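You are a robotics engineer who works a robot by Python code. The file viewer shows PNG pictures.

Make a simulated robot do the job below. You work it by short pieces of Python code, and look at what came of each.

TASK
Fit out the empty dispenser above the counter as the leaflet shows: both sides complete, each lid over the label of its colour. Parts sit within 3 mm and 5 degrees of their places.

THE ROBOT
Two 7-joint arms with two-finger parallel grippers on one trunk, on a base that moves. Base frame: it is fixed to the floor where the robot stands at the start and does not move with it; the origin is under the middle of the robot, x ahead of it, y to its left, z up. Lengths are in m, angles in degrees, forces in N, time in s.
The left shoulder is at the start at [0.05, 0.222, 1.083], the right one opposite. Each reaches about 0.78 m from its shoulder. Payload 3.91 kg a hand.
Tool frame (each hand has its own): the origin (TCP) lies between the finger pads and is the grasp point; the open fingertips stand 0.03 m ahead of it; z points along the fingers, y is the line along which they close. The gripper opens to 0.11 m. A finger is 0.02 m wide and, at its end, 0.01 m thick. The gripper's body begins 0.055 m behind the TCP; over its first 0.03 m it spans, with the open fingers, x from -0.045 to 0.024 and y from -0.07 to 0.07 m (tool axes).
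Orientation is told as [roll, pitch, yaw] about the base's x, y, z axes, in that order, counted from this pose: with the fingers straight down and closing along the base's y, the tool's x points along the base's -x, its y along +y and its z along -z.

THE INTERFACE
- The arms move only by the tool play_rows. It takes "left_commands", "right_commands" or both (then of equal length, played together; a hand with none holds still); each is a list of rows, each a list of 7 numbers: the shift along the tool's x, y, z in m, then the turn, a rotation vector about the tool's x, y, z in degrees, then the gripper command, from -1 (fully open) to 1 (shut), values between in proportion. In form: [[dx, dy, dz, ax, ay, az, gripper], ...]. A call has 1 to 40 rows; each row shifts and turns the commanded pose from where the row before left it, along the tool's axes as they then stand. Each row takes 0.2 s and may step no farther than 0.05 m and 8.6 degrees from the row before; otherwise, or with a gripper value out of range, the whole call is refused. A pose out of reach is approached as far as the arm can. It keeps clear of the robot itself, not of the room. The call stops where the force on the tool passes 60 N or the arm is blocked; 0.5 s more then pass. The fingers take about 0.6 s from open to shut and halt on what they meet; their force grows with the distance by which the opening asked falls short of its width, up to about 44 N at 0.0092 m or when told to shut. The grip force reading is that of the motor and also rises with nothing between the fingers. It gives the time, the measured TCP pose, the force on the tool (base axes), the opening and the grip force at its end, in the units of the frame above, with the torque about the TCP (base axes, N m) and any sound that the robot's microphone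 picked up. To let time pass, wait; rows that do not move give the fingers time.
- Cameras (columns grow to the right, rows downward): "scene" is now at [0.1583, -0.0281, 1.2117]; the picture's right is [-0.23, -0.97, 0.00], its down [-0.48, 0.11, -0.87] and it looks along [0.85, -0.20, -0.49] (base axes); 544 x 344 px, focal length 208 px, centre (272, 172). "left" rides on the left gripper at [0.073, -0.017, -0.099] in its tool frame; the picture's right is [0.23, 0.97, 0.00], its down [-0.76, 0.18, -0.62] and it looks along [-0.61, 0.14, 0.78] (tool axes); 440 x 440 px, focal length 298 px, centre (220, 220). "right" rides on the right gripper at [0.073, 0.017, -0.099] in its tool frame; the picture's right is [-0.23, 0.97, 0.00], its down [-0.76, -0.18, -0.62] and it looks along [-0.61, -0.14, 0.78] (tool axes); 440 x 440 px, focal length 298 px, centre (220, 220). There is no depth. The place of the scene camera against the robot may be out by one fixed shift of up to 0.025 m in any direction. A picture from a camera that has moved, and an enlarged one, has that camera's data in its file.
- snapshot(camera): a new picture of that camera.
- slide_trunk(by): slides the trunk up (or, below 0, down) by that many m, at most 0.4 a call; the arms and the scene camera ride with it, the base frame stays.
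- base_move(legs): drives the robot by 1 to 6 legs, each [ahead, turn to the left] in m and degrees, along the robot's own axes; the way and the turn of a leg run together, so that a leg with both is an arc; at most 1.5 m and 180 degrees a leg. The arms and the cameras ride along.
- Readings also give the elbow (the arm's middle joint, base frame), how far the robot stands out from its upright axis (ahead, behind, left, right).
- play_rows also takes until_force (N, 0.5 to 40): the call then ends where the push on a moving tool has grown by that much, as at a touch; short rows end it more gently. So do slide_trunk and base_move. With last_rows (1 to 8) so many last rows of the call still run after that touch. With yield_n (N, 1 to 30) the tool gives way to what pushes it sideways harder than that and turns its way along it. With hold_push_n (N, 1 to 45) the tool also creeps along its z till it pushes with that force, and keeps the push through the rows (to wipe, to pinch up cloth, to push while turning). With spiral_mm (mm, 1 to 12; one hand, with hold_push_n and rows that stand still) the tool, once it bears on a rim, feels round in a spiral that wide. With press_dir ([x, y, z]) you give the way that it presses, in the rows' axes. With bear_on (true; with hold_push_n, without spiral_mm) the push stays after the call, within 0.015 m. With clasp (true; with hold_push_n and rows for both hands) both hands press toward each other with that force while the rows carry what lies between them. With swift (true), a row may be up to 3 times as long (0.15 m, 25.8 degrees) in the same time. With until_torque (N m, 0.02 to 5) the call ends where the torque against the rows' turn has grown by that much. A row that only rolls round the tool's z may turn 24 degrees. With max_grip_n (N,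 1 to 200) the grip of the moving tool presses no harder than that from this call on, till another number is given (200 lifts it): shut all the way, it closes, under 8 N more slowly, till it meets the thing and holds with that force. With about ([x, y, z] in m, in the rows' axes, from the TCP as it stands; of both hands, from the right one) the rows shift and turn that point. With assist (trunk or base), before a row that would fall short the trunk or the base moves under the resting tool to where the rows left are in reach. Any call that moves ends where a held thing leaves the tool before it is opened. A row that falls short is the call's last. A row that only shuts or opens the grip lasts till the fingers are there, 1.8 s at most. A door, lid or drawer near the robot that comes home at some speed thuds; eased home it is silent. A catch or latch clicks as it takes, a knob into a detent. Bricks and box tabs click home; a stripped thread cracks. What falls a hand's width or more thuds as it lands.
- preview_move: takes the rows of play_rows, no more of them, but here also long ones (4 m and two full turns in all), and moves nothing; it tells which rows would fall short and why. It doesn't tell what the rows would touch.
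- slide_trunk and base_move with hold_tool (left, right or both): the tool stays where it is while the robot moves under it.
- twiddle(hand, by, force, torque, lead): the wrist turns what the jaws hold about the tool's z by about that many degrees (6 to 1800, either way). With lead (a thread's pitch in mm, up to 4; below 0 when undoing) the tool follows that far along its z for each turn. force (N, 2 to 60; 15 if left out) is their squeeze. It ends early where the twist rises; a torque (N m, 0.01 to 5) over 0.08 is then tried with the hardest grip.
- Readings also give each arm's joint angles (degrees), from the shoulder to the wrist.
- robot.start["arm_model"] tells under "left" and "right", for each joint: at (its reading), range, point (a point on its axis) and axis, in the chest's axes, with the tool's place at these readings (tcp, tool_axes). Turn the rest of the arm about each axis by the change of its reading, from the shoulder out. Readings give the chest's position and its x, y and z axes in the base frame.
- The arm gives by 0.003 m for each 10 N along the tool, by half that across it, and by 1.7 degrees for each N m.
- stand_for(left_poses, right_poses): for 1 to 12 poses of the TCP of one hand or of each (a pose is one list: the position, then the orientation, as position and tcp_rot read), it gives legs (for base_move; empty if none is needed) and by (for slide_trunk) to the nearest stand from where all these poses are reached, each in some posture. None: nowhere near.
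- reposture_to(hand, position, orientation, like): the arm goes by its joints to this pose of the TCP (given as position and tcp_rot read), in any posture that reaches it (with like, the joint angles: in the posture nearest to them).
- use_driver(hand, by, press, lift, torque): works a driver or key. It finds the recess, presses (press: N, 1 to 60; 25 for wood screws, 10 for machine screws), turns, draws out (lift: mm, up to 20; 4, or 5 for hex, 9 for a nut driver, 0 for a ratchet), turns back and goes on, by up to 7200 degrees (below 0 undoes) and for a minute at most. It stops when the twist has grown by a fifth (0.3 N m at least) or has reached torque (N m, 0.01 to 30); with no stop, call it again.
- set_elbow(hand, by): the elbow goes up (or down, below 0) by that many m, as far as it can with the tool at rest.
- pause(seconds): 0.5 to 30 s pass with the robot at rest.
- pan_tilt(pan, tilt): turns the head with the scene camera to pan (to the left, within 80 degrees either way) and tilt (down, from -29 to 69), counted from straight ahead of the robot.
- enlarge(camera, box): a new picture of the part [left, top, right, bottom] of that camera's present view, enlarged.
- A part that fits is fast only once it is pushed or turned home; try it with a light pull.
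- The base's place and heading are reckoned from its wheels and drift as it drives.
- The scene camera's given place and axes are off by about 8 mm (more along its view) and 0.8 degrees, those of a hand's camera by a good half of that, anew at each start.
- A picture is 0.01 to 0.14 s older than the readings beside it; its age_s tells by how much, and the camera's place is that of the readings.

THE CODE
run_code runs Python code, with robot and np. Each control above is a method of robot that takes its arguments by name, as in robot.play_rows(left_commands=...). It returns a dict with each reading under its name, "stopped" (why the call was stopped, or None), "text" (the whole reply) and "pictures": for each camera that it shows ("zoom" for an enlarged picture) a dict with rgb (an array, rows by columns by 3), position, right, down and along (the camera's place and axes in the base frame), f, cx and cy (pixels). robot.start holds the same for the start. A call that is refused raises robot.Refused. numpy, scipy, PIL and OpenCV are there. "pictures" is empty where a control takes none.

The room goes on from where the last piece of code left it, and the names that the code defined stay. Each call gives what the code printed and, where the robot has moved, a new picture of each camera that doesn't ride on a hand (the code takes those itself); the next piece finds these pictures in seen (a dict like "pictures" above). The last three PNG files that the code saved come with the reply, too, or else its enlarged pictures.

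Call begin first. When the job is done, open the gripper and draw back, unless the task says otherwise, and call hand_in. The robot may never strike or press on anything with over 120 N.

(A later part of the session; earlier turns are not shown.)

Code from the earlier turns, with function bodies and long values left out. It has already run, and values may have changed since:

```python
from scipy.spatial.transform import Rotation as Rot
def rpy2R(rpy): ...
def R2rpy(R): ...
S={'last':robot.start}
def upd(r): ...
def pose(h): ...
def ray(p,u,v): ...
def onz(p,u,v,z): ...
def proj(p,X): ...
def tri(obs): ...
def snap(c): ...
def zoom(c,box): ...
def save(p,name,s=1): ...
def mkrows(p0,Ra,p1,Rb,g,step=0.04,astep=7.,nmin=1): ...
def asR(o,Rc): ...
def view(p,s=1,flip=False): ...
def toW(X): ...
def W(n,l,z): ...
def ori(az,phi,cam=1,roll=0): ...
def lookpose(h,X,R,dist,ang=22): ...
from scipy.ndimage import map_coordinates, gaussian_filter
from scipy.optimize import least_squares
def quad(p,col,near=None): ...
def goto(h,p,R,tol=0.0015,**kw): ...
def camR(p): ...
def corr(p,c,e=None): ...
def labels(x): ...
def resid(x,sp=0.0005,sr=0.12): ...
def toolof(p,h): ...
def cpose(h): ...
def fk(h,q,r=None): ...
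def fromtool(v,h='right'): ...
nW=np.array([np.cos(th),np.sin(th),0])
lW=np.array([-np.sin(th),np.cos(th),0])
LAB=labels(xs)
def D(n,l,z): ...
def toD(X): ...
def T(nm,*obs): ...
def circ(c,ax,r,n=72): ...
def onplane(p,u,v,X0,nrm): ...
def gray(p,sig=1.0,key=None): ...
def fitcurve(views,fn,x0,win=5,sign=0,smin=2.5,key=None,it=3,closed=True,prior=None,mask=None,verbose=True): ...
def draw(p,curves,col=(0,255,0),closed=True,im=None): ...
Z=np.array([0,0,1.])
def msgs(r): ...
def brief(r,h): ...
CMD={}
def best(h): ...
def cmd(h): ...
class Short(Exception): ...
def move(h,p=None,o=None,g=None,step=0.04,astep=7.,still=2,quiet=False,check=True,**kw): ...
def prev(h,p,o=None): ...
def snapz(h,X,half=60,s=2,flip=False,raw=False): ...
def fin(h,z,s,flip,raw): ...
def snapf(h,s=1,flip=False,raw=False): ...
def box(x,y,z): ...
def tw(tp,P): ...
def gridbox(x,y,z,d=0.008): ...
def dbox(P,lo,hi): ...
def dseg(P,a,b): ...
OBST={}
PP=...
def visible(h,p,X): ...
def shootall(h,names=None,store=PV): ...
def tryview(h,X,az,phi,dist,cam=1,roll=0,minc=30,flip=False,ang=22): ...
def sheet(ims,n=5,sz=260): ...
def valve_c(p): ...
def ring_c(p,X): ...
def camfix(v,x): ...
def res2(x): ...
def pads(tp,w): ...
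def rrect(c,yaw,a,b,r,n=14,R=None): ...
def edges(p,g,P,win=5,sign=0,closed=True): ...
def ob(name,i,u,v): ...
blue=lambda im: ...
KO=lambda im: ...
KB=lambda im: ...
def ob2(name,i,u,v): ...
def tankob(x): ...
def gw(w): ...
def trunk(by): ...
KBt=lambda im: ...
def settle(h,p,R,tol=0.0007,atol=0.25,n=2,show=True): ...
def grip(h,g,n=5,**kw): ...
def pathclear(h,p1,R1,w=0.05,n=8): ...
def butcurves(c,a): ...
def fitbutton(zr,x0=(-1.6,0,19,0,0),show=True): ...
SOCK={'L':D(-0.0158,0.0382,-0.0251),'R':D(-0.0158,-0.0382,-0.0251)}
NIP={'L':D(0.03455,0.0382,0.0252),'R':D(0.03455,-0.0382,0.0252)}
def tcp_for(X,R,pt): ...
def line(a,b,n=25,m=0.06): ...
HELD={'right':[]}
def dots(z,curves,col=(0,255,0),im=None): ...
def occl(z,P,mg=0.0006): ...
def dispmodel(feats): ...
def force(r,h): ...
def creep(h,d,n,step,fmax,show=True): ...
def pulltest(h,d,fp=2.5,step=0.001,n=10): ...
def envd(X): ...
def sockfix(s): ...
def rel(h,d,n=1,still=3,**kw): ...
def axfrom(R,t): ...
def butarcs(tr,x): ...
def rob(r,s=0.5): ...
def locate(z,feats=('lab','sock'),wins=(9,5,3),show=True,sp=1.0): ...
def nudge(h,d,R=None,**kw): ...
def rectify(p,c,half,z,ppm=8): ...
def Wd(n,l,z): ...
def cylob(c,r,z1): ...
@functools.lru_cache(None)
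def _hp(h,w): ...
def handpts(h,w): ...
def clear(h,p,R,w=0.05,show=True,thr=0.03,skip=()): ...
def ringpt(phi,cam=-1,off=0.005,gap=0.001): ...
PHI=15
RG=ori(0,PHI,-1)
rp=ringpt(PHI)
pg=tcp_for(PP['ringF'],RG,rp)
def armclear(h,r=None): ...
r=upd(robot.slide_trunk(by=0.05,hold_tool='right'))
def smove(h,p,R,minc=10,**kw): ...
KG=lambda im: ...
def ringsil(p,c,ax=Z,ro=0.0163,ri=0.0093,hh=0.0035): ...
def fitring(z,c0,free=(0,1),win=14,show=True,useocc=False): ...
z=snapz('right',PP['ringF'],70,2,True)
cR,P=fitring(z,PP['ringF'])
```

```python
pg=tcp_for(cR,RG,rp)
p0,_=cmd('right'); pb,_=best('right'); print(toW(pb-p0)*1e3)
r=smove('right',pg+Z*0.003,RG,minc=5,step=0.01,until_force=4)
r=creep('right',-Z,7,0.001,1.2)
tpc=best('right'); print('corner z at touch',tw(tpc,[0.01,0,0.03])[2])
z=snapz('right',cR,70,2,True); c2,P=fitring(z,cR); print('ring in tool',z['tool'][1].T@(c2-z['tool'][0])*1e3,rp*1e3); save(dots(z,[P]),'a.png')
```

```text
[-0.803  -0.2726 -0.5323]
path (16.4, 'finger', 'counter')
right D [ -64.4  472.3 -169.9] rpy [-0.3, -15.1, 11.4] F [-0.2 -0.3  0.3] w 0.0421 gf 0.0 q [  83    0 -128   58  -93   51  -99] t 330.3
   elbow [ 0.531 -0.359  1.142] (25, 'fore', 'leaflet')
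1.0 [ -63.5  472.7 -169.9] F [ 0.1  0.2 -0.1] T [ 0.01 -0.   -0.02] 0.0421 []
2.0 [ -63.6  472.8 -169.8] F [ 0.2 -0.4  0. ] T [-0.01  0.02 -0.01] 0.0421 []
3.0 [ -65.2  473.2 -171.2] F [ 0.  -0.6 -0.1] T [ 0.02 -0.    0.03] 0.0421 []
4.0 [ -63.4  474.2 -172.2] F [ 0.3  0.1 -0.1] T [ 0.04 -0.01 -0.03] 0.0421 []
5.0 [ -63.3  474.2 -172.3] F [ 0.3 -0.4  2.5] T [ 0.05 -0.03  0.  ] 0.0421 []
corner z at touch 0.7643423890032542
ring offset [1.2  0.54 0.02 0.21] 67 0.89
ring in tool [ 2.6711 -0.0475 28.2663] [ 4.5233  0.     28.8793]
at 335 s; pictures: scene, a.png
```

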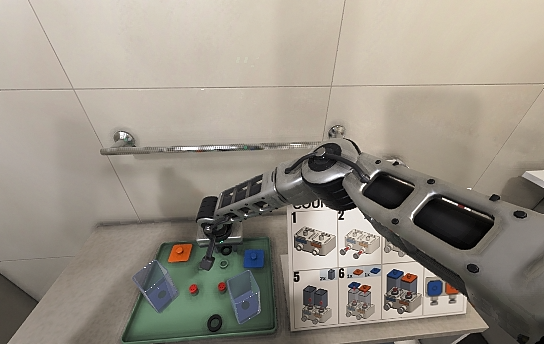

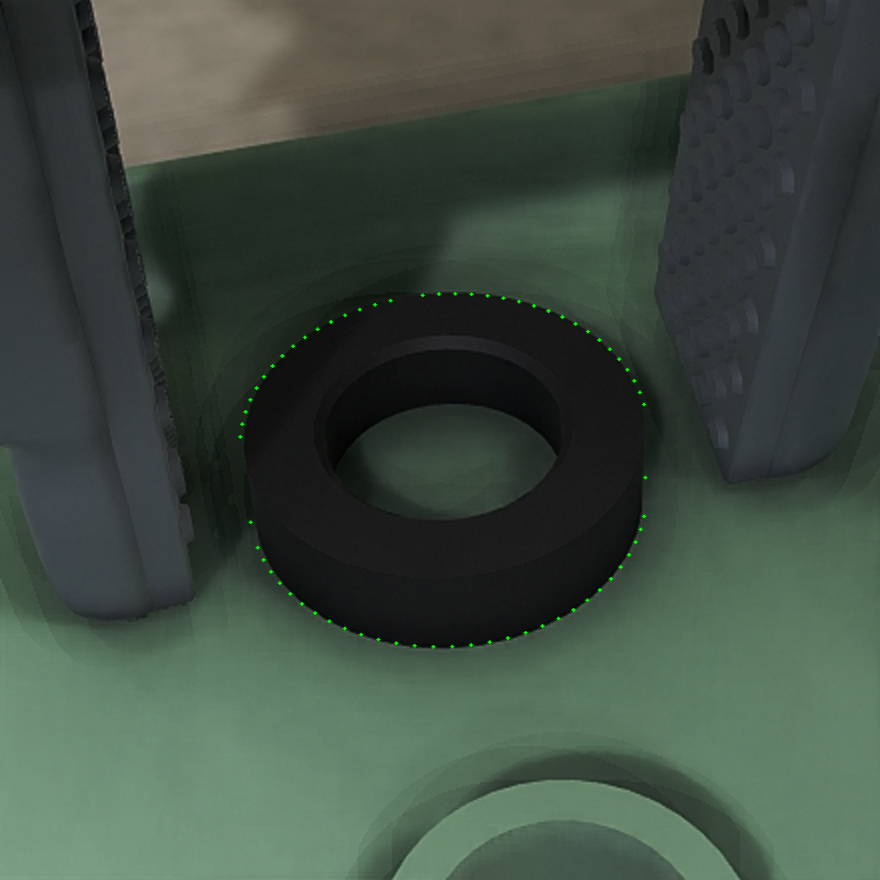

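```python
r=nudge('right',W(0.001,0,0.0019),still=3)
z0=snapz('right',cR,70,2,True); c2,P=fitring(z0,cR); t0=z0['tool']; rp0=t0[1].T@(c2-t0[0]); ax0=t0[1].T@Z; print('ring in tool',rp0*1e3)
r=grip('right',1,8,max_grip_n=25)
r=nudge('right',Z*0.03,step=0.01)
z=snapz('right',tw(best('right'),rp0),70,2,True); t=z['tool']
def ringcurves(c,ax): return [circ(c+ax*dz,ax,r_) for dz,r_ in ((0.0035,0.0163),(-0.0035,0.0163),(0.0035,0.0103),(-0.0025,0.0093))]
im=np.clip(z['rgb'].astype(float)*1.8,0,255).astype(np.uint8)
save(draw(z,ringcurves(tw(t,rp0),t[1]@ax0),im=im),'a.png')
```

```text
right D [ -64.8  473.7 -171.7] rpy [-0.3, -15.1, 11.4] F [-0.2 -0.1  0.2] w 0.0422 gf 0.0 q [  82    0 -128   57  -93   51  -99] t 335.8
ring offset [0.4  0.35 0.02 0.14] 67 0.87
ring in tool [ 4.0433  0.193  28.6015]
right D [ -64.7  473.8 -171.5] rpy [-0.3, -15.1, 11.4] F [-0.1 -0.2 -0. ] w 0.0302 gf 21.5 q [  82    0 -128   57  -93   51  -99] t 338.2
right D [ -62.6  473.2 -141.4] rpy [-0.2, -15.1, 11.3] F [-0.1  0.1  0.1] w 0.0302 gf 21.7 q [  87    2 -126   62  -92   53  -98] t 340.0
at 340 s; pictures: scene, a.png
```

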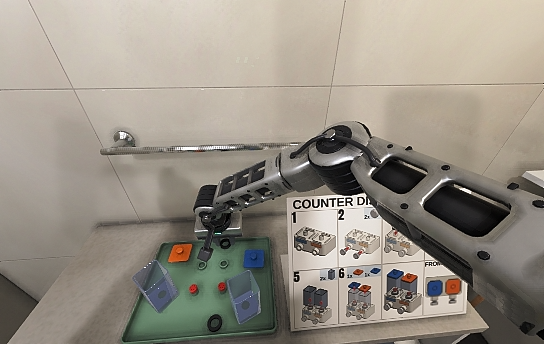

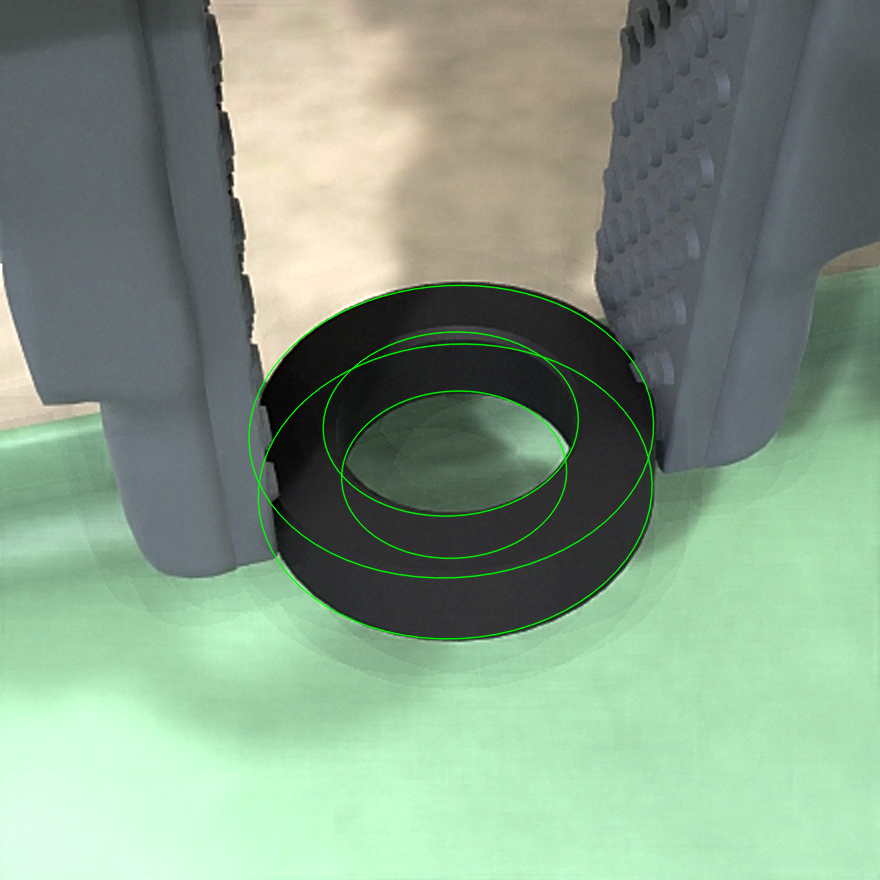

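```python
def dispmodel(feats):
    M=[]
    if 'lab' in feats:
        for o,key in ((0,'b'),(4,'o')):
            for i in range(4): M.append((line(LAB[o+i],LAB[o+(i+1)%4],25 if i%2==0 else 10,0.06 if i%2==0 else 0.15),key,0,False))
    for s in 'LR':
        if 'but' in feats: M.append((circ(SOCK[s]-nW*0.0186,nW,0.0125,48),'g',0,True))
        if 'nip'+s in feats: M.append((circ(NIP[s]-Z*0.00004,Z,0.00682,48),'g',1,True))
    return M
def to_disp(R):
    p0,Rc=cmd('right'); w=toW(p0)
    smove('right',W(min(w[0],0.66),w[1],0.93),Rc,quiet=True)
    smove('right',W(0.60,-0.16,1.12),Rc,quiet=True)
    smove('right',W(0.66,-0.45,1.16),R,quiet=True)
def relto(q,pt,X): return toW(tw(q['tool'],pt)-X)
rp0[1]=0.0001
HELD['right']=[(rp0-ax0*0.0035,ax0,0.0165,0.007)]
to_disp(RG)
s='L'; ph=tcp_for(NIP[s]+Z*0.0035,RG,rp0)
r=smove('right',ph+Z*0.09,RG)
r=smove('right',ph+Z*0.008,RG,step=0.02,until_force=4)
z=snapz('right',D(0.01,0.01,0.01),140,2,True); q=locate(z,('lab','but','nipR')); e=relto(q,rp0,NIP[s]+Z*0.0035); print(e*1e3)
save(dots(q,q['model']),'a.png')
```

```text
path (27.7, 'cam', 'tankR')
   elbow [ 0.538 -0.39   1.233] (90, 'fore', 'rail')
path (60.8, 'wrist', 'rail')
   elbow [ 0.509 -0.445  1.342] (224, 'fore', 'wall')
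path (77.0, 'finger', 'leaflet')
   elbow [ 0.429 -0.666  1.292] (162, 'fore', 'wall')
path (18.7, 'body', 'wall')
right D [ 30.9  37.3 149.1] rpy [-0.3, -15.1, 11.4] F [ 0.9 -0.4 -0.1] w 0.0302 gf 21.5 q [ 121   62 -117   71  -83   82 -159] t 346.6
   elbow [ 0.449 -0.655  1.269] (48, 'fore', 'wall')
path (18.7, 'body', 'wall')
right D [30.2 38.6 66.2] rpy [-0.3, -15.2, 11.3] F [-0.1  0.3  0.3] w 0.0302 gf 21.5 q [ 114   64 -120   75  -84   70 -156] t 350.4
   elbow [ 0.451 -0.662  1.245] (48, 'fore', 'wall')
locate [ 1.5  -0.15 -0.59] [ 0.01  0.06 -0.02] n 211 med 0.15
[1.0488 0.7067 8.8426]
at 350 s; pictures: scene, a.png
```

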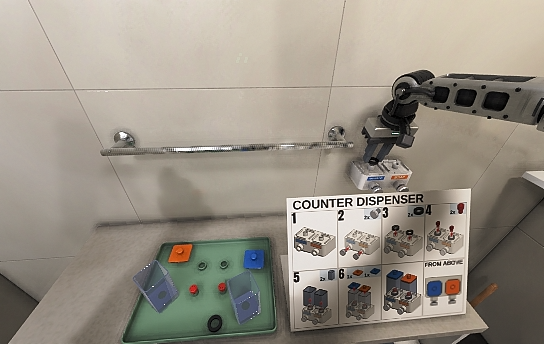

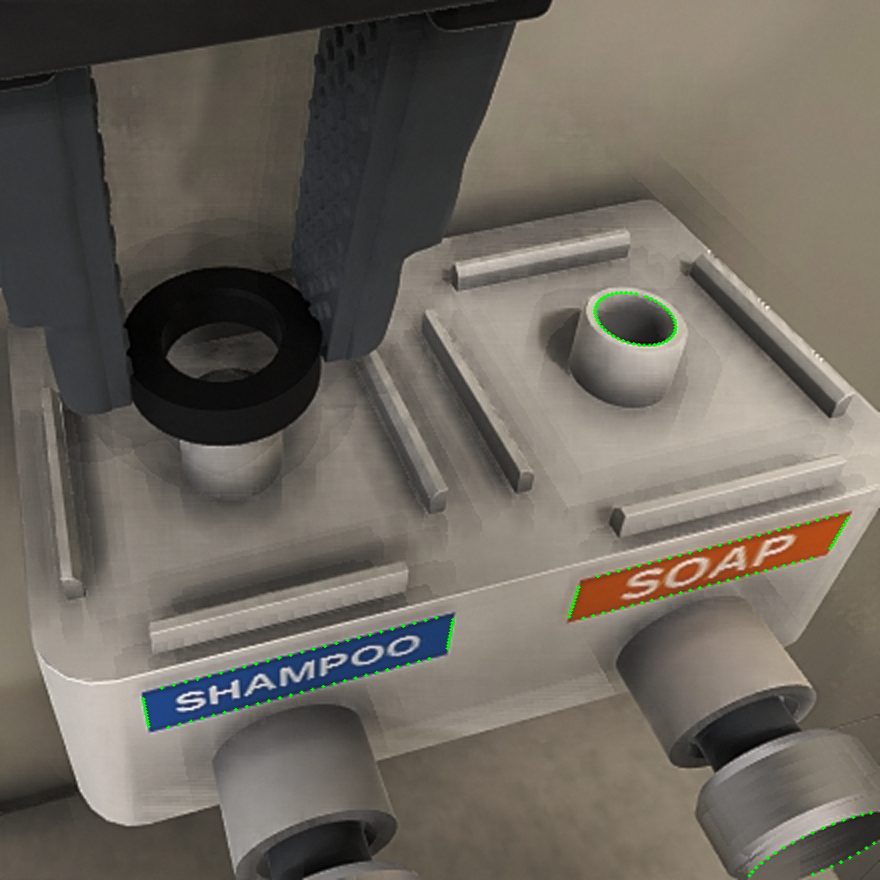

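```python
def align(pt,X,h0,feats,tol=0.0004,n=3,look=None,half=140):
    """bring the tool point pt to h0 above X, by the pictures"""
    for i in range(n):
        z=snapz('right',D(0.01,0.0,0.01) if look is None else look,half,2,True); q=locate(z,feats); e=relto(q,pt,X); print(' off',(e*1e3).round(2))
        if np.hypot(e[0],e[1])<tol and abs(e[2]-h0)<0.001: break
        assert np.hypot(e[0],e[1])<0.005 and abs(e[2]-h0)<0.02
        if i<n-1: nudge('right',W(-e[0],-e[1],h0-e[2]),step=0.004,quiet=True,still=3)
    return q,e
q,e=align(rp0,NIP[s]+Z*0.0035,0.002,('lab','nipR'),n=4)
assert np.hypot(e[0],e[1])<0.0008
r=creep('right',-Z,13,0.0015,5)
z=snapz('right',D(0.01,0.01,0.01),140,2,True); save(z,'a.png'); q=locate(z,('lab','nipR')); print(relto(q,rp0,NIP[s]-Z*0.0105)*1e3)
```

```text
locate [ 1.46 -0.16 -0.59] [ 0.02  0.02 -0.02] n 187 med 0.17
 off [1.03 0.69 8.84]
locate [ 0.5   1.01 -0.8 ] [ 0.02 -0.    0.01] n 188 med 0.11
 off [-0.6   0.15  1.42]
locate [ 1.23  0.57 -0.72] [ 0.02  0.   -0.  ] n 188 med 0.12
 off [0.45 0.3  2.56]
locate [ 1.43 -0.03  0.03] [ 0.   -0.01  0.03] n 188 med 0.12
 off [-0.12  0.34  1.36]
1.5 [28.8 36.9 58.1] F [ 0.1  0.1 -0.3] T [-0.01 -0.01 -0.01] 0.0302 []
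3.0 [29.5 36.9 56.5] F [-0.1  0.1 -0.1] T [-0.01  0.   -0.03] 0.0302 []
4.5 [29.  38.1 55.1] F [ 0.3 -0.   0.2] T [ 0.   -0.04  0.  ] 0.0302 []
6.0 [30.4 37.3 55.1] F [0.2 0.2 0. ] T [-0.   -0.01 -0.01] 0.0302 []
7.5 [29.6 38.4 52.6] F [ 2.2 -0.8  0.5] T [-0.   -0.07 -0.02] 0.0302 []
9.0 [30.7 38.1 51.6] F [ 1.9 -1.2  1.6] T [-0.01 -0.06  0.  ] 0.0302 []
10.5 [29.3 37.9 50.1] F [ 2.9 -1.1  1.5] T [-0.04 -0.09  0.02] 0.0302 []
12.0 [30.1 37.  49.3] F [ 2.6 -0.5  2.2] T [-0.01 -0.12 -0.02] 0.0302 []
13.5 [30.5 36.8 47.7] F [ 3.  -0.5  2. ] T [-0.03 -0.12 -0.01] 0.0302 []
15.0 [29.4 37.6 45.6] F [ 3.4 -0.6  2.4] T [-0.02 -0.13 -0.04] 0.0302 []
16.5 [29.6 37.5 44.4] F [ 3.1 -0.6  2.3] T [-0.01 -0.13 -0.01] 0.0302 []
18.0 [28.8 38.1 43.1] F [ 1.2 -0.9  4.1] T [ 0.01 -0.04  0.  ] 0.0302 []
19.5 [28.7 38.1 43.1] F [ 2.9 -1.7  6. ] T [ 0.01 -0.04  0.  ] 0.0302 []
locate [-1.23  2.18  2.29] [-0.14  0.03  0.23] n 80 med 0.87
Traceback (most recent call last):
  File "code78", line 13, in <module>
    z=snapz('right',D(0.01,0.01,0.01),140,2,True); save(z,'a.png'); q=locate(z,('lab','nipR')); print(relto(q,rp0,NIP[s]-Z*0.0105)*1e3)
                                                                      ~~~~~~^^^^^^^^^^^^^^^^^^
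  File "code66", line 21, in locate
    save(dots(q,q['model']),'bad.png'); raise Short('doubtful fit')
                                        ^^^^^^^^^^^^^^^^^^^^^^^^^^^
Short: doubtful fit
at 365 s; pictures: scene, a.png, bad.png
```

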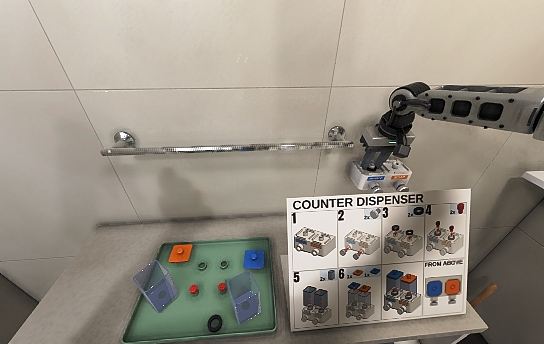

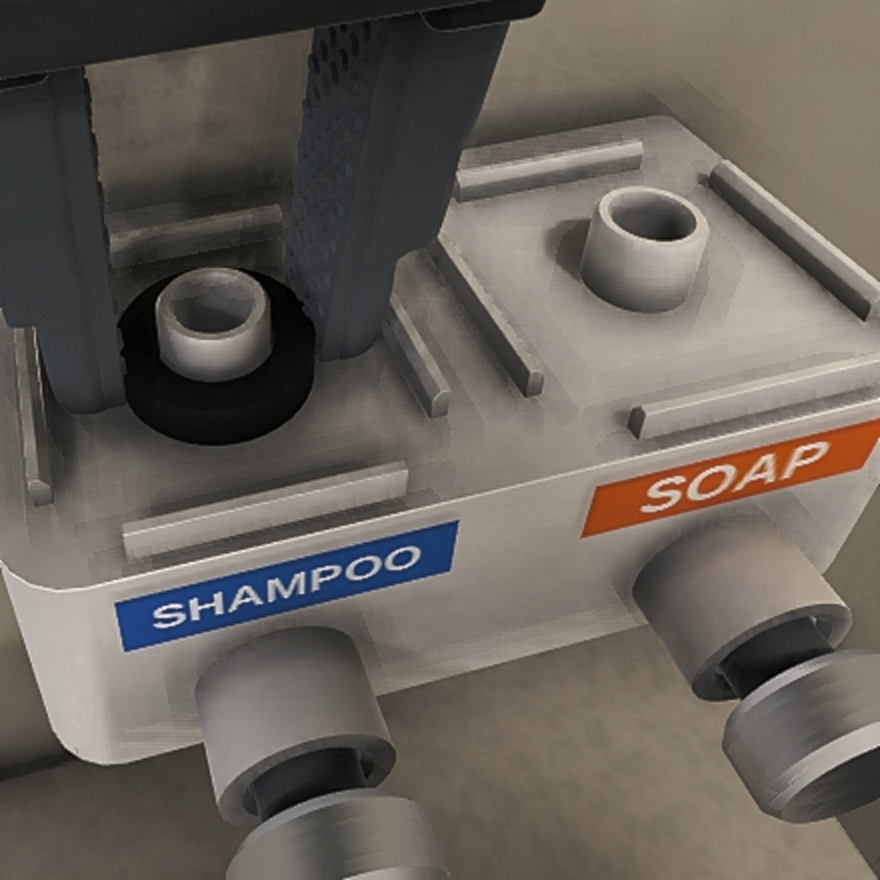

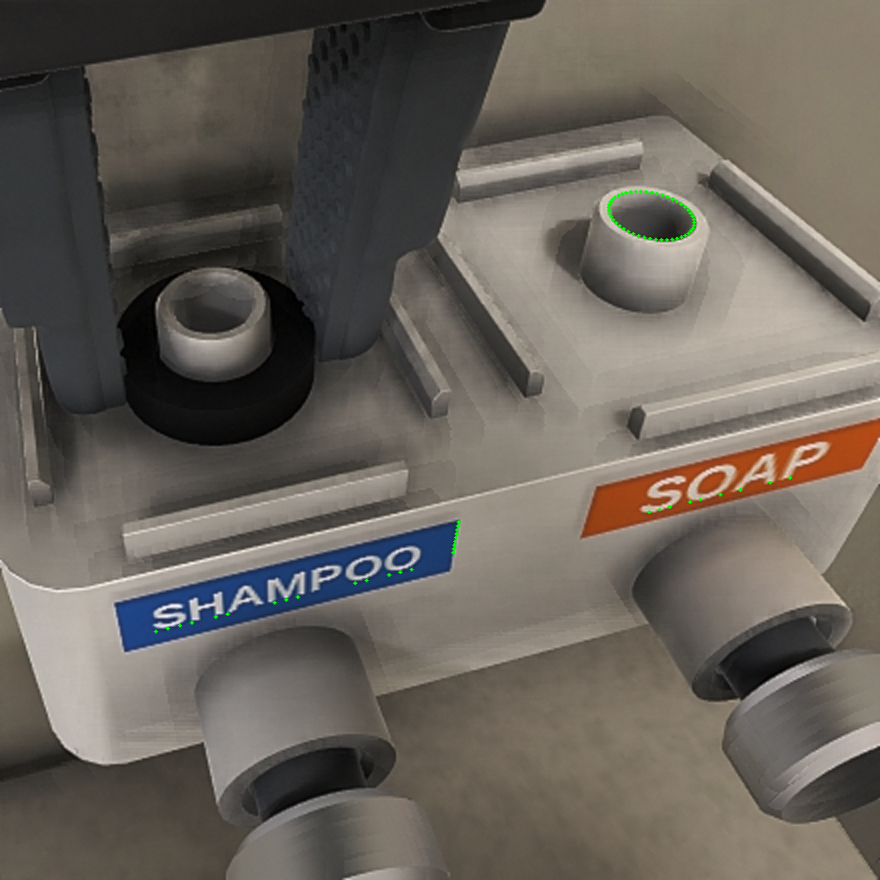

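```python
_locate1=locate
def shifted(z,d):
    q=dict(z); q['position']=z['position']+d; q['tool']=(z['tool'][0]+d,z['tool'][1]); return q
BIAS=W(0.001,0.0003,-0.0004)
def locate(z,feats=('lab',),show=True):
    z=shifted(z,BIAS)
    gs={'g':gray(z,1.5),'b':gray(z,1.5,lambda im:im[...,2]-im[...,0]),'o':gray(z,1.5,lambda im:im[...,0]-im[...,2])}
    gm={k:np.hypot(*np.gradient(g)) for k,g in gs.items()}
    M=dispmodel(feats); P=[(proj(z,m[0])[occl(z,m[0])],m[1]) for m in M]
    dist=np.linalg.norm(D(0.01,0,0.01)-z['position']); rng=int(0.003*z['f']/dist)
    sc={}
    for du in range(-rng,rng+1):
        for dv in range(-rng,rng+1):
            sc[du,dv]=sum(np.minimum(map_coordinates(gm[k],[uv[:,1]+dv-.5,uv[:,0]+du-.5],order=0),8).sum() for uv,k in P if len(uv))
    du,dv=max(sc,key=sc.get); d=-(z['right']*du+z['down']*dv)*dist/z['f']
    if show: print('coarse',(toW(d+BIAS)*1e3).round(1),end=' ')
    return _locate1(shifted(z,d),feats,wins=(6,4,3),show=show)
q=locate(z,('lab','nipR','nipL')); print(relto(q,rp0,NIP[s]-Z*0.0105)*1e3)
z2=snapz('right',NIP[s]-Z*0.008,60,2,True); dd=q['tool'][0]-z2['tool'][0]; z2=shifted(z2,dd)
save(draw(z2,ringcurves(NIP[s]-Z*0.0105,Z),im=np.clip(z2['rgb']*1.8,0,255).astype(np.uint8)),'a.png')
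```

```text
coarse [1.5 0.2 0.3] locate [ 0.18 -0.16 -0.04] [ 0.03 -0.02  0.02] n 223 med 0.13
[-0.0118  0.2327 -0.191 ]
at 365 s; pictures: a.png
```

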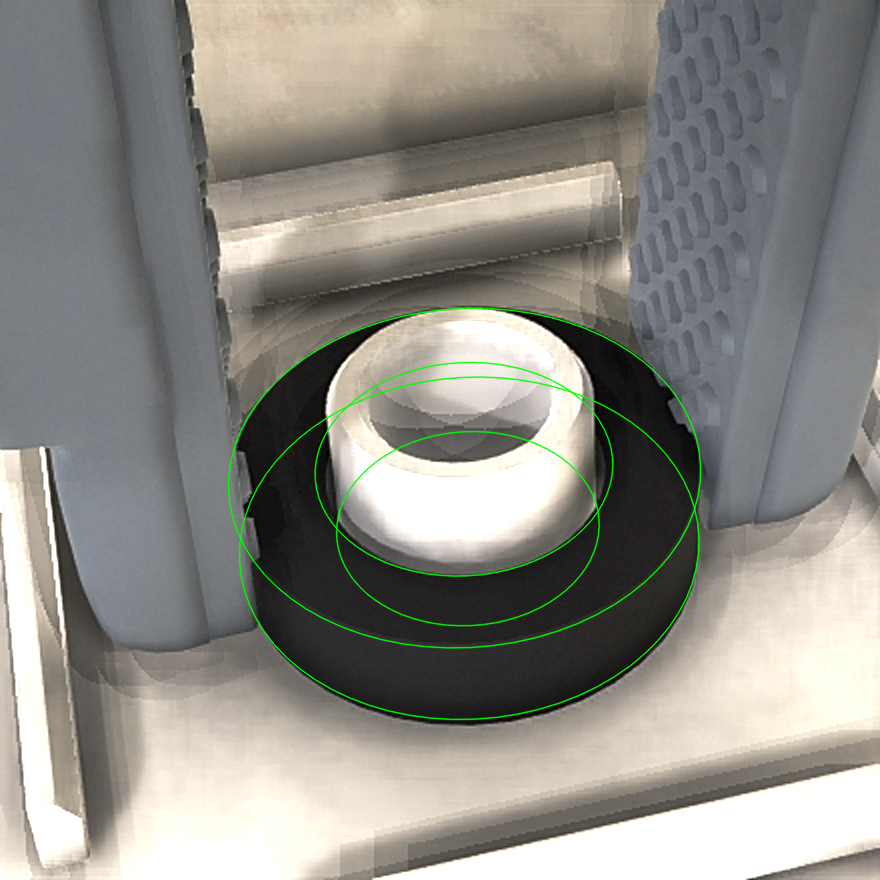

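```python
r=creep('right',-Z,3,0.0015,11)
f=pulltest('right',Z,fp=2.5,step=0.0015,n=8); print(f)
```

```text
1.5 [28.7 38.1 43.1] F [ 0.8 -1.4  7.6] T [-0.02  0.    0.03] 0.0302 []
3.0 [28.6 38.1 43.1] F [ 2.3 -2.4 10.8] T [ 0.05 -0.04 -0.02] 0.0302 []
1.5 [28.6 38.1 43.1] F [ 1.9 -2.   8.7] T [-0.01 -0.08  0.01] 0.0302 []
1.5 [28.7 38.1 43.1] F [ 2.3 -1.7  5.6] T [ 0.04 -0.07 -0.04] 0.0302 []
1.5 [28.7 38.1 43.1] F [ 3.  -1.2  3.9] T [ 0.   -0.15  0.01] 0.0302 []
1.5 [28.7 38.1 43.2] F [ 3.5 -0.3  0.4] T [ 0.02 -0.11  0.03] 0.0302 []
1.5 [28.8 38.1 43.2] F [ 4.2  0.  -0.8] T [-0.02 -0.15  0.  ] 0.0302 []
1.5 [28.9 38.  43.6] F [ 4.3  0.4 -3.3] T [ 0.03 -0.09 -0.01] 0.0302 []
3.3
at 373 s; pictures: scene
```

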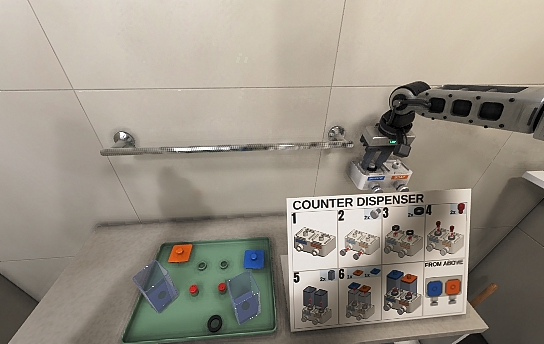

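```python
r=creep('right',nW,1,0.0012,99)
r=creep('right',-Z,4,0.0015,4)
r=grip('right',gw(0.0358),5)
r=nudge('right',Z*0.03,step=0.005,until_force=6)
HELD['right']=[]
r=nudge('right',Z*0.03,step=0.01,g=gw(0.043),until_force=6)
z=snapz('right',D(0.02,0.01,0.01),110,2,True); q=locate(z,('lab','nipR','nipL'))
save(draw(q,[ringsil(q,NIP['L']-Z*0.0105)]),'a.png')
```

```text
1.2 [29.7 37.3 46. ] F [-0.2 -0.1 -0.4] T [-0.04 -0.02  0.  ] 0.0302 []
1.5 [29.8 38.3 45.5] F [-0.3 -0.2  0.5] T [-0.01  0.02 -0.01] 0.0302 []
3.0 [30.1 38.4 43. ] F [-0.1 -0.   0.8] T [ 0.02 -0.04 -0.02] 0.03 []
4.5 [30.1 38.3 42.9] F [ 0.6 -0.5  2.4] T [-0.   -0.07  0.  ] 0.03 []
6.0 [30.  38.3 42.9] F [ 0.2 -1.1  5.5] T [ 0.03 -0.01  0.01] 0.03 []
right D [31.1 38.3 44. ] rpy [-0.2, -15.1, 11.4] F [-0.7 -0.3  0.2] w 0.0361 gf 0.0 q [ 110   64 -120   75  -85   67 -156] t 379.2
right D [30.4 38.  71.3] rpy [-0.2, -15.2, 11.4] F [ 0.3 -0.1 -0.2] w 0.0362 gf 0.0 q [ 113   64 -118   75  -85   71 -157] t 381.2
right D [29.9 38.6 99.5] rpy [-0.2, -15.2, 11.4] F [0.1 0.  0.4] w 0.043 gf 0.1 q [ 116   64 -117   74  -85   76 -157] t 383.0
coarse [ 1.  -0.4 -0.2] locate [-0.13  0.14  0.08] [ 0.    0.01 -0.03] n 208 med 0.17
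at 383 s; pictures: scene, a.png
```

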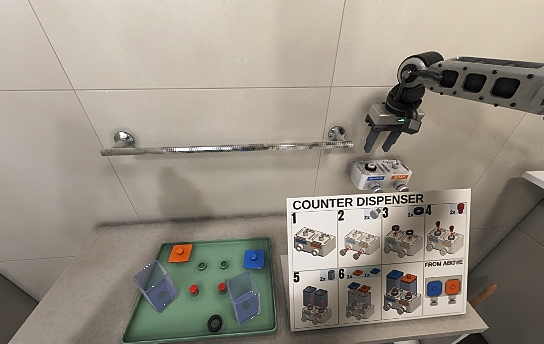

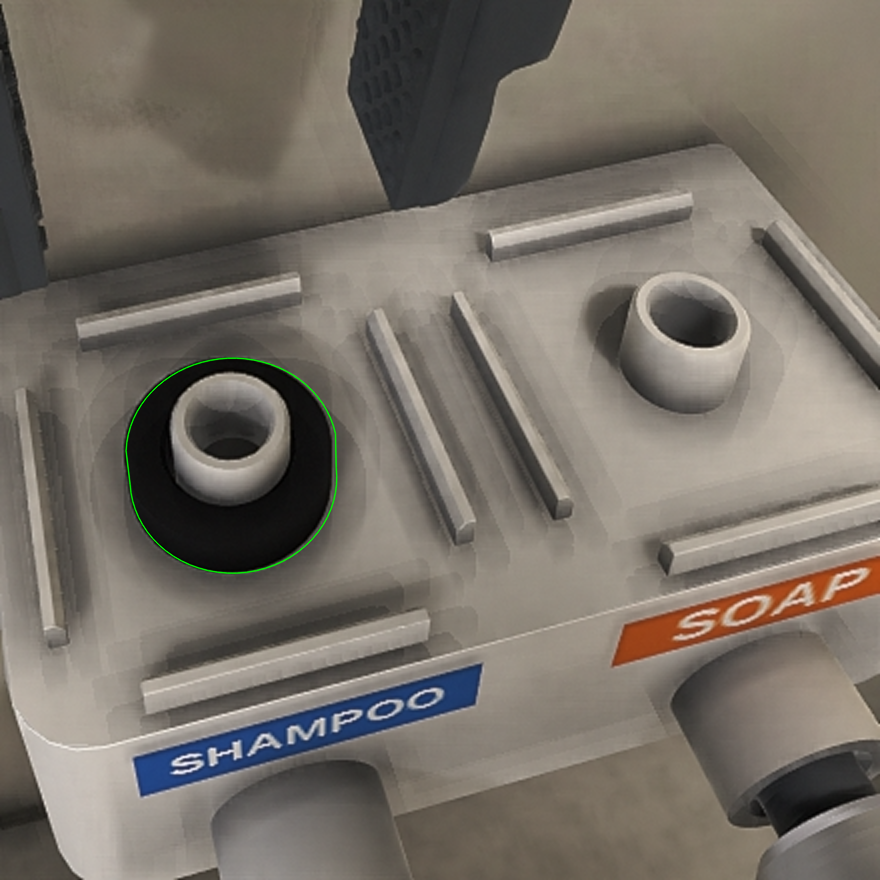

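```python
def to_tray(R,n=0.60,l=-0.14):
    p0,Rc=cmd('right'); w=toW(p0)
    if w[2]<1.10: smove('right',W(w[0],w[1],1.12),Rc,quiet=True)
    w=toW(cmd('right')[0])
    smove('right',W(0.66,-0.45,max(1.16,w[2])),Rc,quiet=True)
    smove('right',W(0.60,-0.16,1.12),R,quiet=True)
    smove('right',W(n,l,0.95),R,quiet=True)
RG=ori(-8,28,-1); rp=ringpt(28,off=0.0045); pg=tcp_for(PP['ringN'],RG,rp)
clear('right',pg,RG,0.040,skip=[('finger','counter')])
p0,Rc=cmd('right'); r=smove('right',p0+Z*0.05,Rc,quiet=True)
for az in (0,-6): prev('right',tcp_for(NIP['R']-Z*0.0105,ori(az,28,-1),rp),ori(az,28,-1))
to_tray(RG,0.52,-0.125)
prev('right',pg,RG)
```

```text
[(7.2, 'finger', 'rimF'), (11.2, 'body', 'tankR'), (11.2, 'finger', 'tankR')]
path (18.4, 'body', 'wall')
   elbow [ 0.451 -0.658  1.264] (48, 'fore', 'wall')
every row is in reach
every row is in reach
path (18.4, 'body', 'wall')
   elbow [ 0.428 -0.67   1.288] (163, 'fore', 'wall')
path (75.5, 'finger', 'leaflet')
   elbow [ 0.504 -0.425  1.35 ] (257, 'fore', 'wall')
path (55.2, 'finger', 'tankR')
   elbow [ 0.518 -0.338  1.273] (190, 'fore', 'leaflet')
every row is in reach
at 389 s; pictures: scene
```

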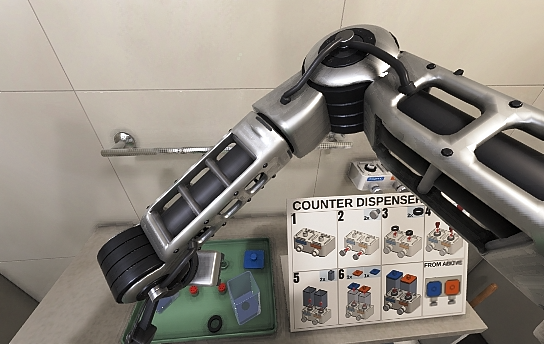

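```python
r=smove('right',np.r_[pg[:2],0.95],RG,g=gw(0.040),quiet=True)
r=smove('right',pg+Z*0.025,RG,minc=8,step=0.02,until_force=3)
settle('right',pg+Z*0.025,RG,tol=0.0015,n=1)
z=snapz('right',PP['ringN'],70,2,True); cR,P=fitring(z,PP['ringN']); save(dots(z,[P]),'a.png')
save(zoom('scene',[120,240,300,344]),'b.png',2)
```

```text
path (55.2, 'finger', 'tankR')
   elbow [ 0.512 -0.327  1.273] (198, 'fore', 'leaflet')
path (11.2, 'finger', 'tankR')
right D [-258.1  483.2 -148. ] rpy [-0.2, -28.0, 3.4] F [ 0.1 -0.2  0.2] w 0.0401 gf 0.0 q [  84   -8 -126   98 -122   77  -38] t 395.7
   elbow [ 0.513 -0.318  1.153] (101, 'fore', 'leaflet')
settled [-0.6  0.3  0.2] [-0.19  0.    0.28]
ring offset [ 1.05  0.75  0.01 -0.1 ] 53 0.35
at 396 s; pictures: scene, a.png, b.png
```

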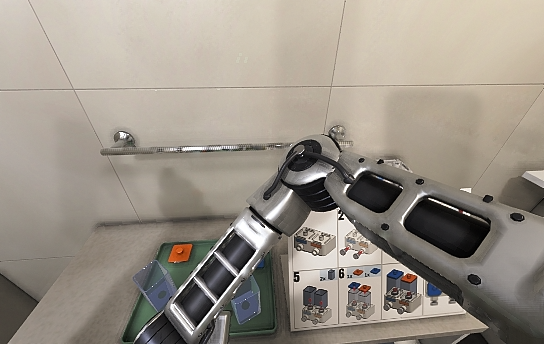

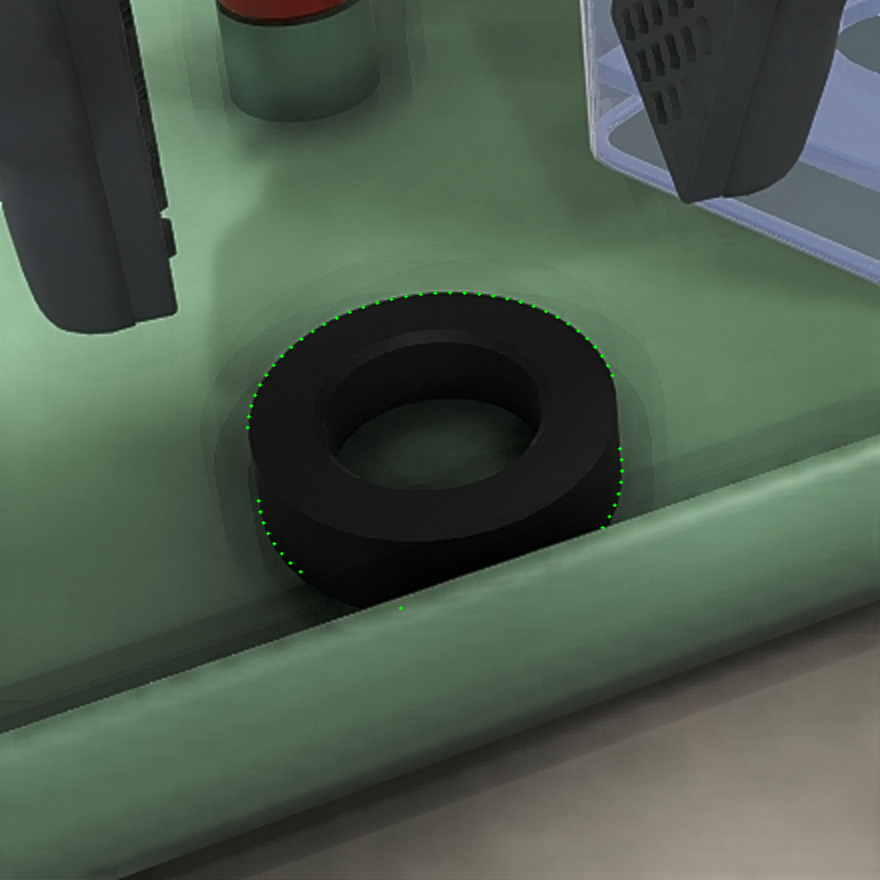

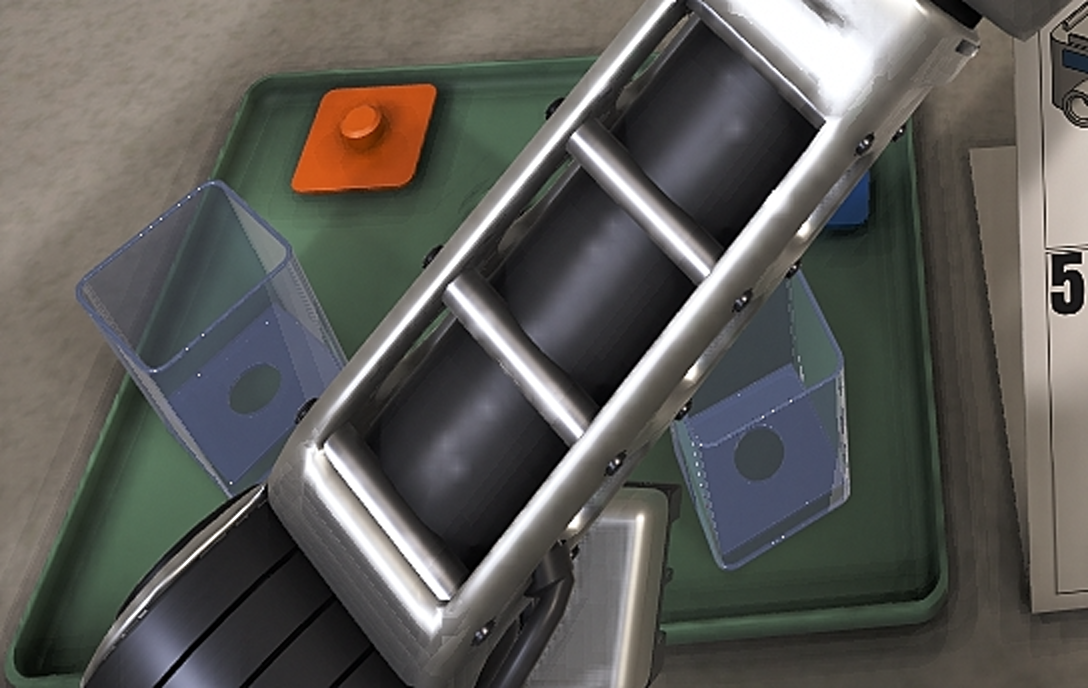

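```python
pg=tcp_for(cR,RG,rp)
r=smove('right',pg+Z*0.003,RG,minc=4,step=0.01,until_force=3)
r=creep('right',-Z,7,0.001,1.2)
tpc=best('right'); print('corner z at touch',tw(tpc,[0.01,0,0.03])[2])
assert abs(tw(tpc,[0.01,0,0.03])[2]-0.7645)<0.002
r=nudge('right',W(0,0,0.0016),still=3)
z0=snapz('right',cR,70,2,True); c2,P=fitring(z0,cR); t0=z0['tool']; rp0=t0[1].T@(c2-t0[0]); ax0=t0[1].T@Z; print('ring in tool',rp0*1e3,rp*1e3)
save(dots(z0,[P]),'b.png')
r=grip('right',1,8,max_grip_n=25)
r=nudge('right',Z*0.03,step=0.01)
z=snapz('right',tw(best('right'),rp0),70,2,True); t=z['tool']
save(draw(z,ringcurves(tw(t,rp0),t[1]@ax0),im=np.clip(z['rgb']*1.8,0,255).astype(np.uint8)),'a.png')
```

```text
path (9.5, 'finger', 'rimF')
right D [-258.1  483.2 -168.5] rpy [0.3, -27.9, 3.1] F [-0.2 -0.  -0.5] w 0.0401 gf 0.1 q [  80   -7 -127   95 -126   77  -39] t 397.8
   elbow [ 0.515 -0.325  1.131] (85, 'fore', 'leaflet')
1.0 [-258.   483.1 -168.3] F [-0.3 -0.1 -0.2] T [0.01 0.02 0.03] 0.0401 []
2.0 [-257.4  483.3 -170.2] F [ 0.3 -0.3 -0. ] T [ 0.02  0.01 -0.03] 0.0401 []
3.0 [-257.8  483.2 -171.3] F [ 0.  -0.2 -0.2] T [ 0.03 -0.01  0.02] 0.0401 []
4.0 [-258.7  484.8 -171.7] F [ 0.2 -0.2 -0. ] T [-0.   -0.02  0.01] 0.0401 []
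5.0 [-257.9  485.2 -173.4] F [ 0.1 -0.   1.3] T [-0.05 -0.   -0.03] 0.0401 []
corner z at touch 0.7638570665235059
right D [-258.4  483.8 -172.3] rpy [0.3, -27.9, 3.2] F [-0.1  0.  -0.3] w 0.0401 gf 0.1 q [  80   -7 -127   94 -126   76  -39] t 403.3
ring offset [ 0.49 -0.3  -0.   -0.06] 47 0.15
ring in tool [ 3.0393 -0.008  31.078 ] [ 4.8531 -0.     29.9053]
right D [-258.3  483.8 -172.2] rpy [0.3, -28.0, 3.2] F [ 0.1  0.  -0. ] w 0.0294 gf 26.1 q [  80   -7 -127   94 -126   76  -39] t 405.7
right D [-258.   482.8 -142. ] rpy [0.3, -27.9, 3.1] F [-0.3 -0.5 -0.6] w 0.0294 gf 25.7 q [  84   -6 -124   99 -124   79  -39] t 407.5
at 408 s; pictures: scene, b.png, a.png
```

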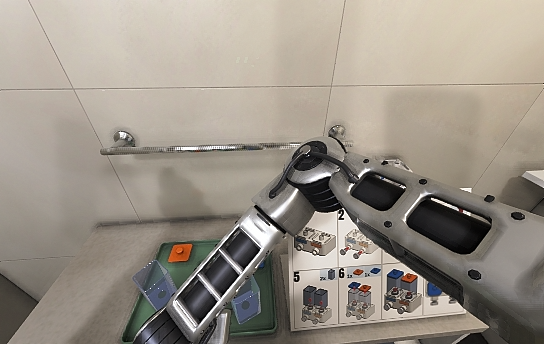

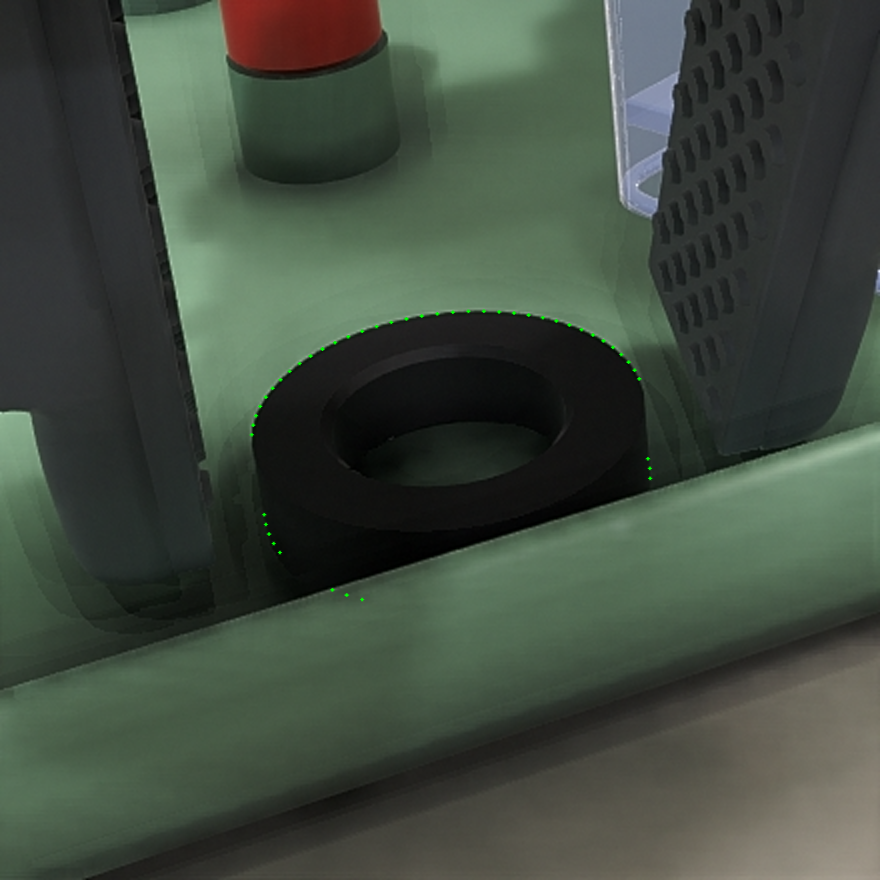

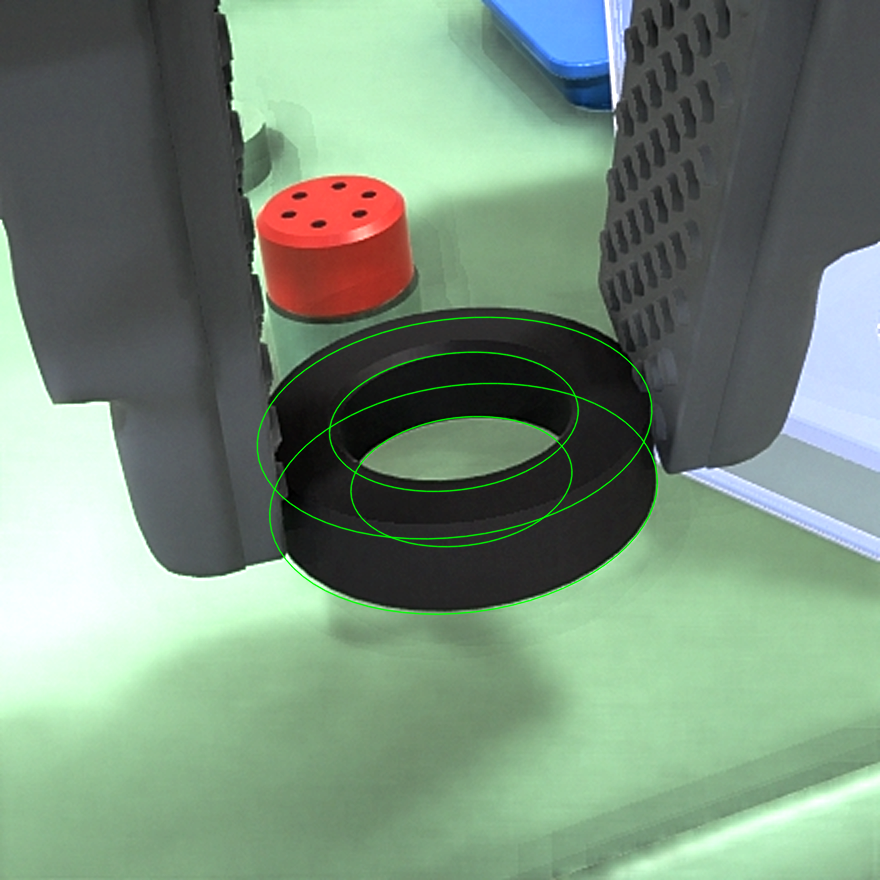

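```python
fw=np.cross([0,1,0],ax0); fw=fw/np.linalg.norm(fw); fw*=np.sign(-fw[0])
def rcur(x): 
    ax=Rot.from_rotvec([0,x[3],0],degrees=True).apply(ax0)
    return tw(t,rp0+ax0*0.0005+(fw*x[0]+np.array([0,1,0])*x[1]+ax0*x[2])/1e3),t[1]@ax
g=gray(z,1.2,KG); x=np.zeros(5)
for w in (14,6,4):
    P=ringsil(z,*rcur(x),ro=0.0162+x[4]/1e3,hh=0.004); E=edges(z,g,P,w,1); ok=(E[2]>0.8)&occl(dict(z,hand='right'),P)
    s_=least_squares(lambda x:np.r_[rob(((proj(z,ringsil(z,*rcur(x),ro=0.0162+x[4]/1e3,hh=0.004))-E[0])*E[1]).sum(1)[ok],w/4),x/[3,1,0.2,1,0.2]],x); x=s_.x
print(x,ok.sum()); c,ax=rcur(x); rp1=t[1].T@(c-t[0]); print(rp1*1e3)
def ringcurves(c,ax): return [circ(c+ax*dz,ax,r_) for dz,r_ in ((0.004,0.0162),(-0.004,0.0162),(0.004,0.0103),(-0.003,0.0093))]
save(draw(z,ringcurves(c,ax),im=np.clip(z['rgb']*1.8,0,255).astype(np.uint8)),'b.png')
HELD['right']=[(rp1-ax0*0.004,ax0,0.0165,0.008)]
RP=ori(0,28,-1)
to_disp(RP)
s='R'; ph=tcp_for(NIP[s]+Z*0.004,RP,rp1)
r=smove('right',ph+Z*0.09,RP)
r=smove('right',ph+Z*0.008,RP,step=0.02,until_force=4)
z=snapz('right',D(0.01,0.0,0.01),140,2,True); q=locate(z,('lab','nipL')); e=relto(q,rp1,NIP[s]+Z*0.004); print(e*1e3)
save(dots(q,q['model']),'a.png')
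```

```text
[ 0.1725 -0.17   -0.0203 -0.1462 -0.0853] 50
[ 2.6623 -0.1758 30.7349]
path (16.1, 'finger', 'tankR')
   elbow [ 0.53  -0.345  1.217] (146, 'fore', 'leaflet')
path (44.3, 'finger', 'tankR')
   elbow [ 0.526 -0.439  1.305] (235, 'upper', 'leaflet')
path (77.8, 'finger', 'leaflet')
   elbow [ 0.42  -0.686  1.25 ] (204, 'fore', 'wall')
path (34.6, 'finger', 'wall')
right D [ 17.4 -41.4 148.6] rpy [0.1, -28.1, 10.9] F [ 0.5 -0.8 -0.5] w 0.0294 gf 25.3 q [ 109   79  -96   80  -96   76 -164] t 414.2
   elbow [ 0.398 -0.705  1.219] (100, 'fore', 'wall')
path (22.9, 'finger', 'disp')
right D [ 24.3 -38.   64.7] rpy [0.2, -28.1, 10.9] F [ 0.3 -0.   0.1] w 0.0294 gf 25.3 q [  98   80  -99   81  -97   62 -162] t 418.1
   elbow [ 0.393 -0.707  1.201] (94, 'fore', 'wall')
coarse [ 1.2 -0.5  0.3] locate [ 0.15  0.25 -0.63] [ 0.01 -0.04 -0.03] n 153 med 0.2
[3.0246 0.1322 6.0178]
at 418 s; pictures: scene, b.png, a.png
```

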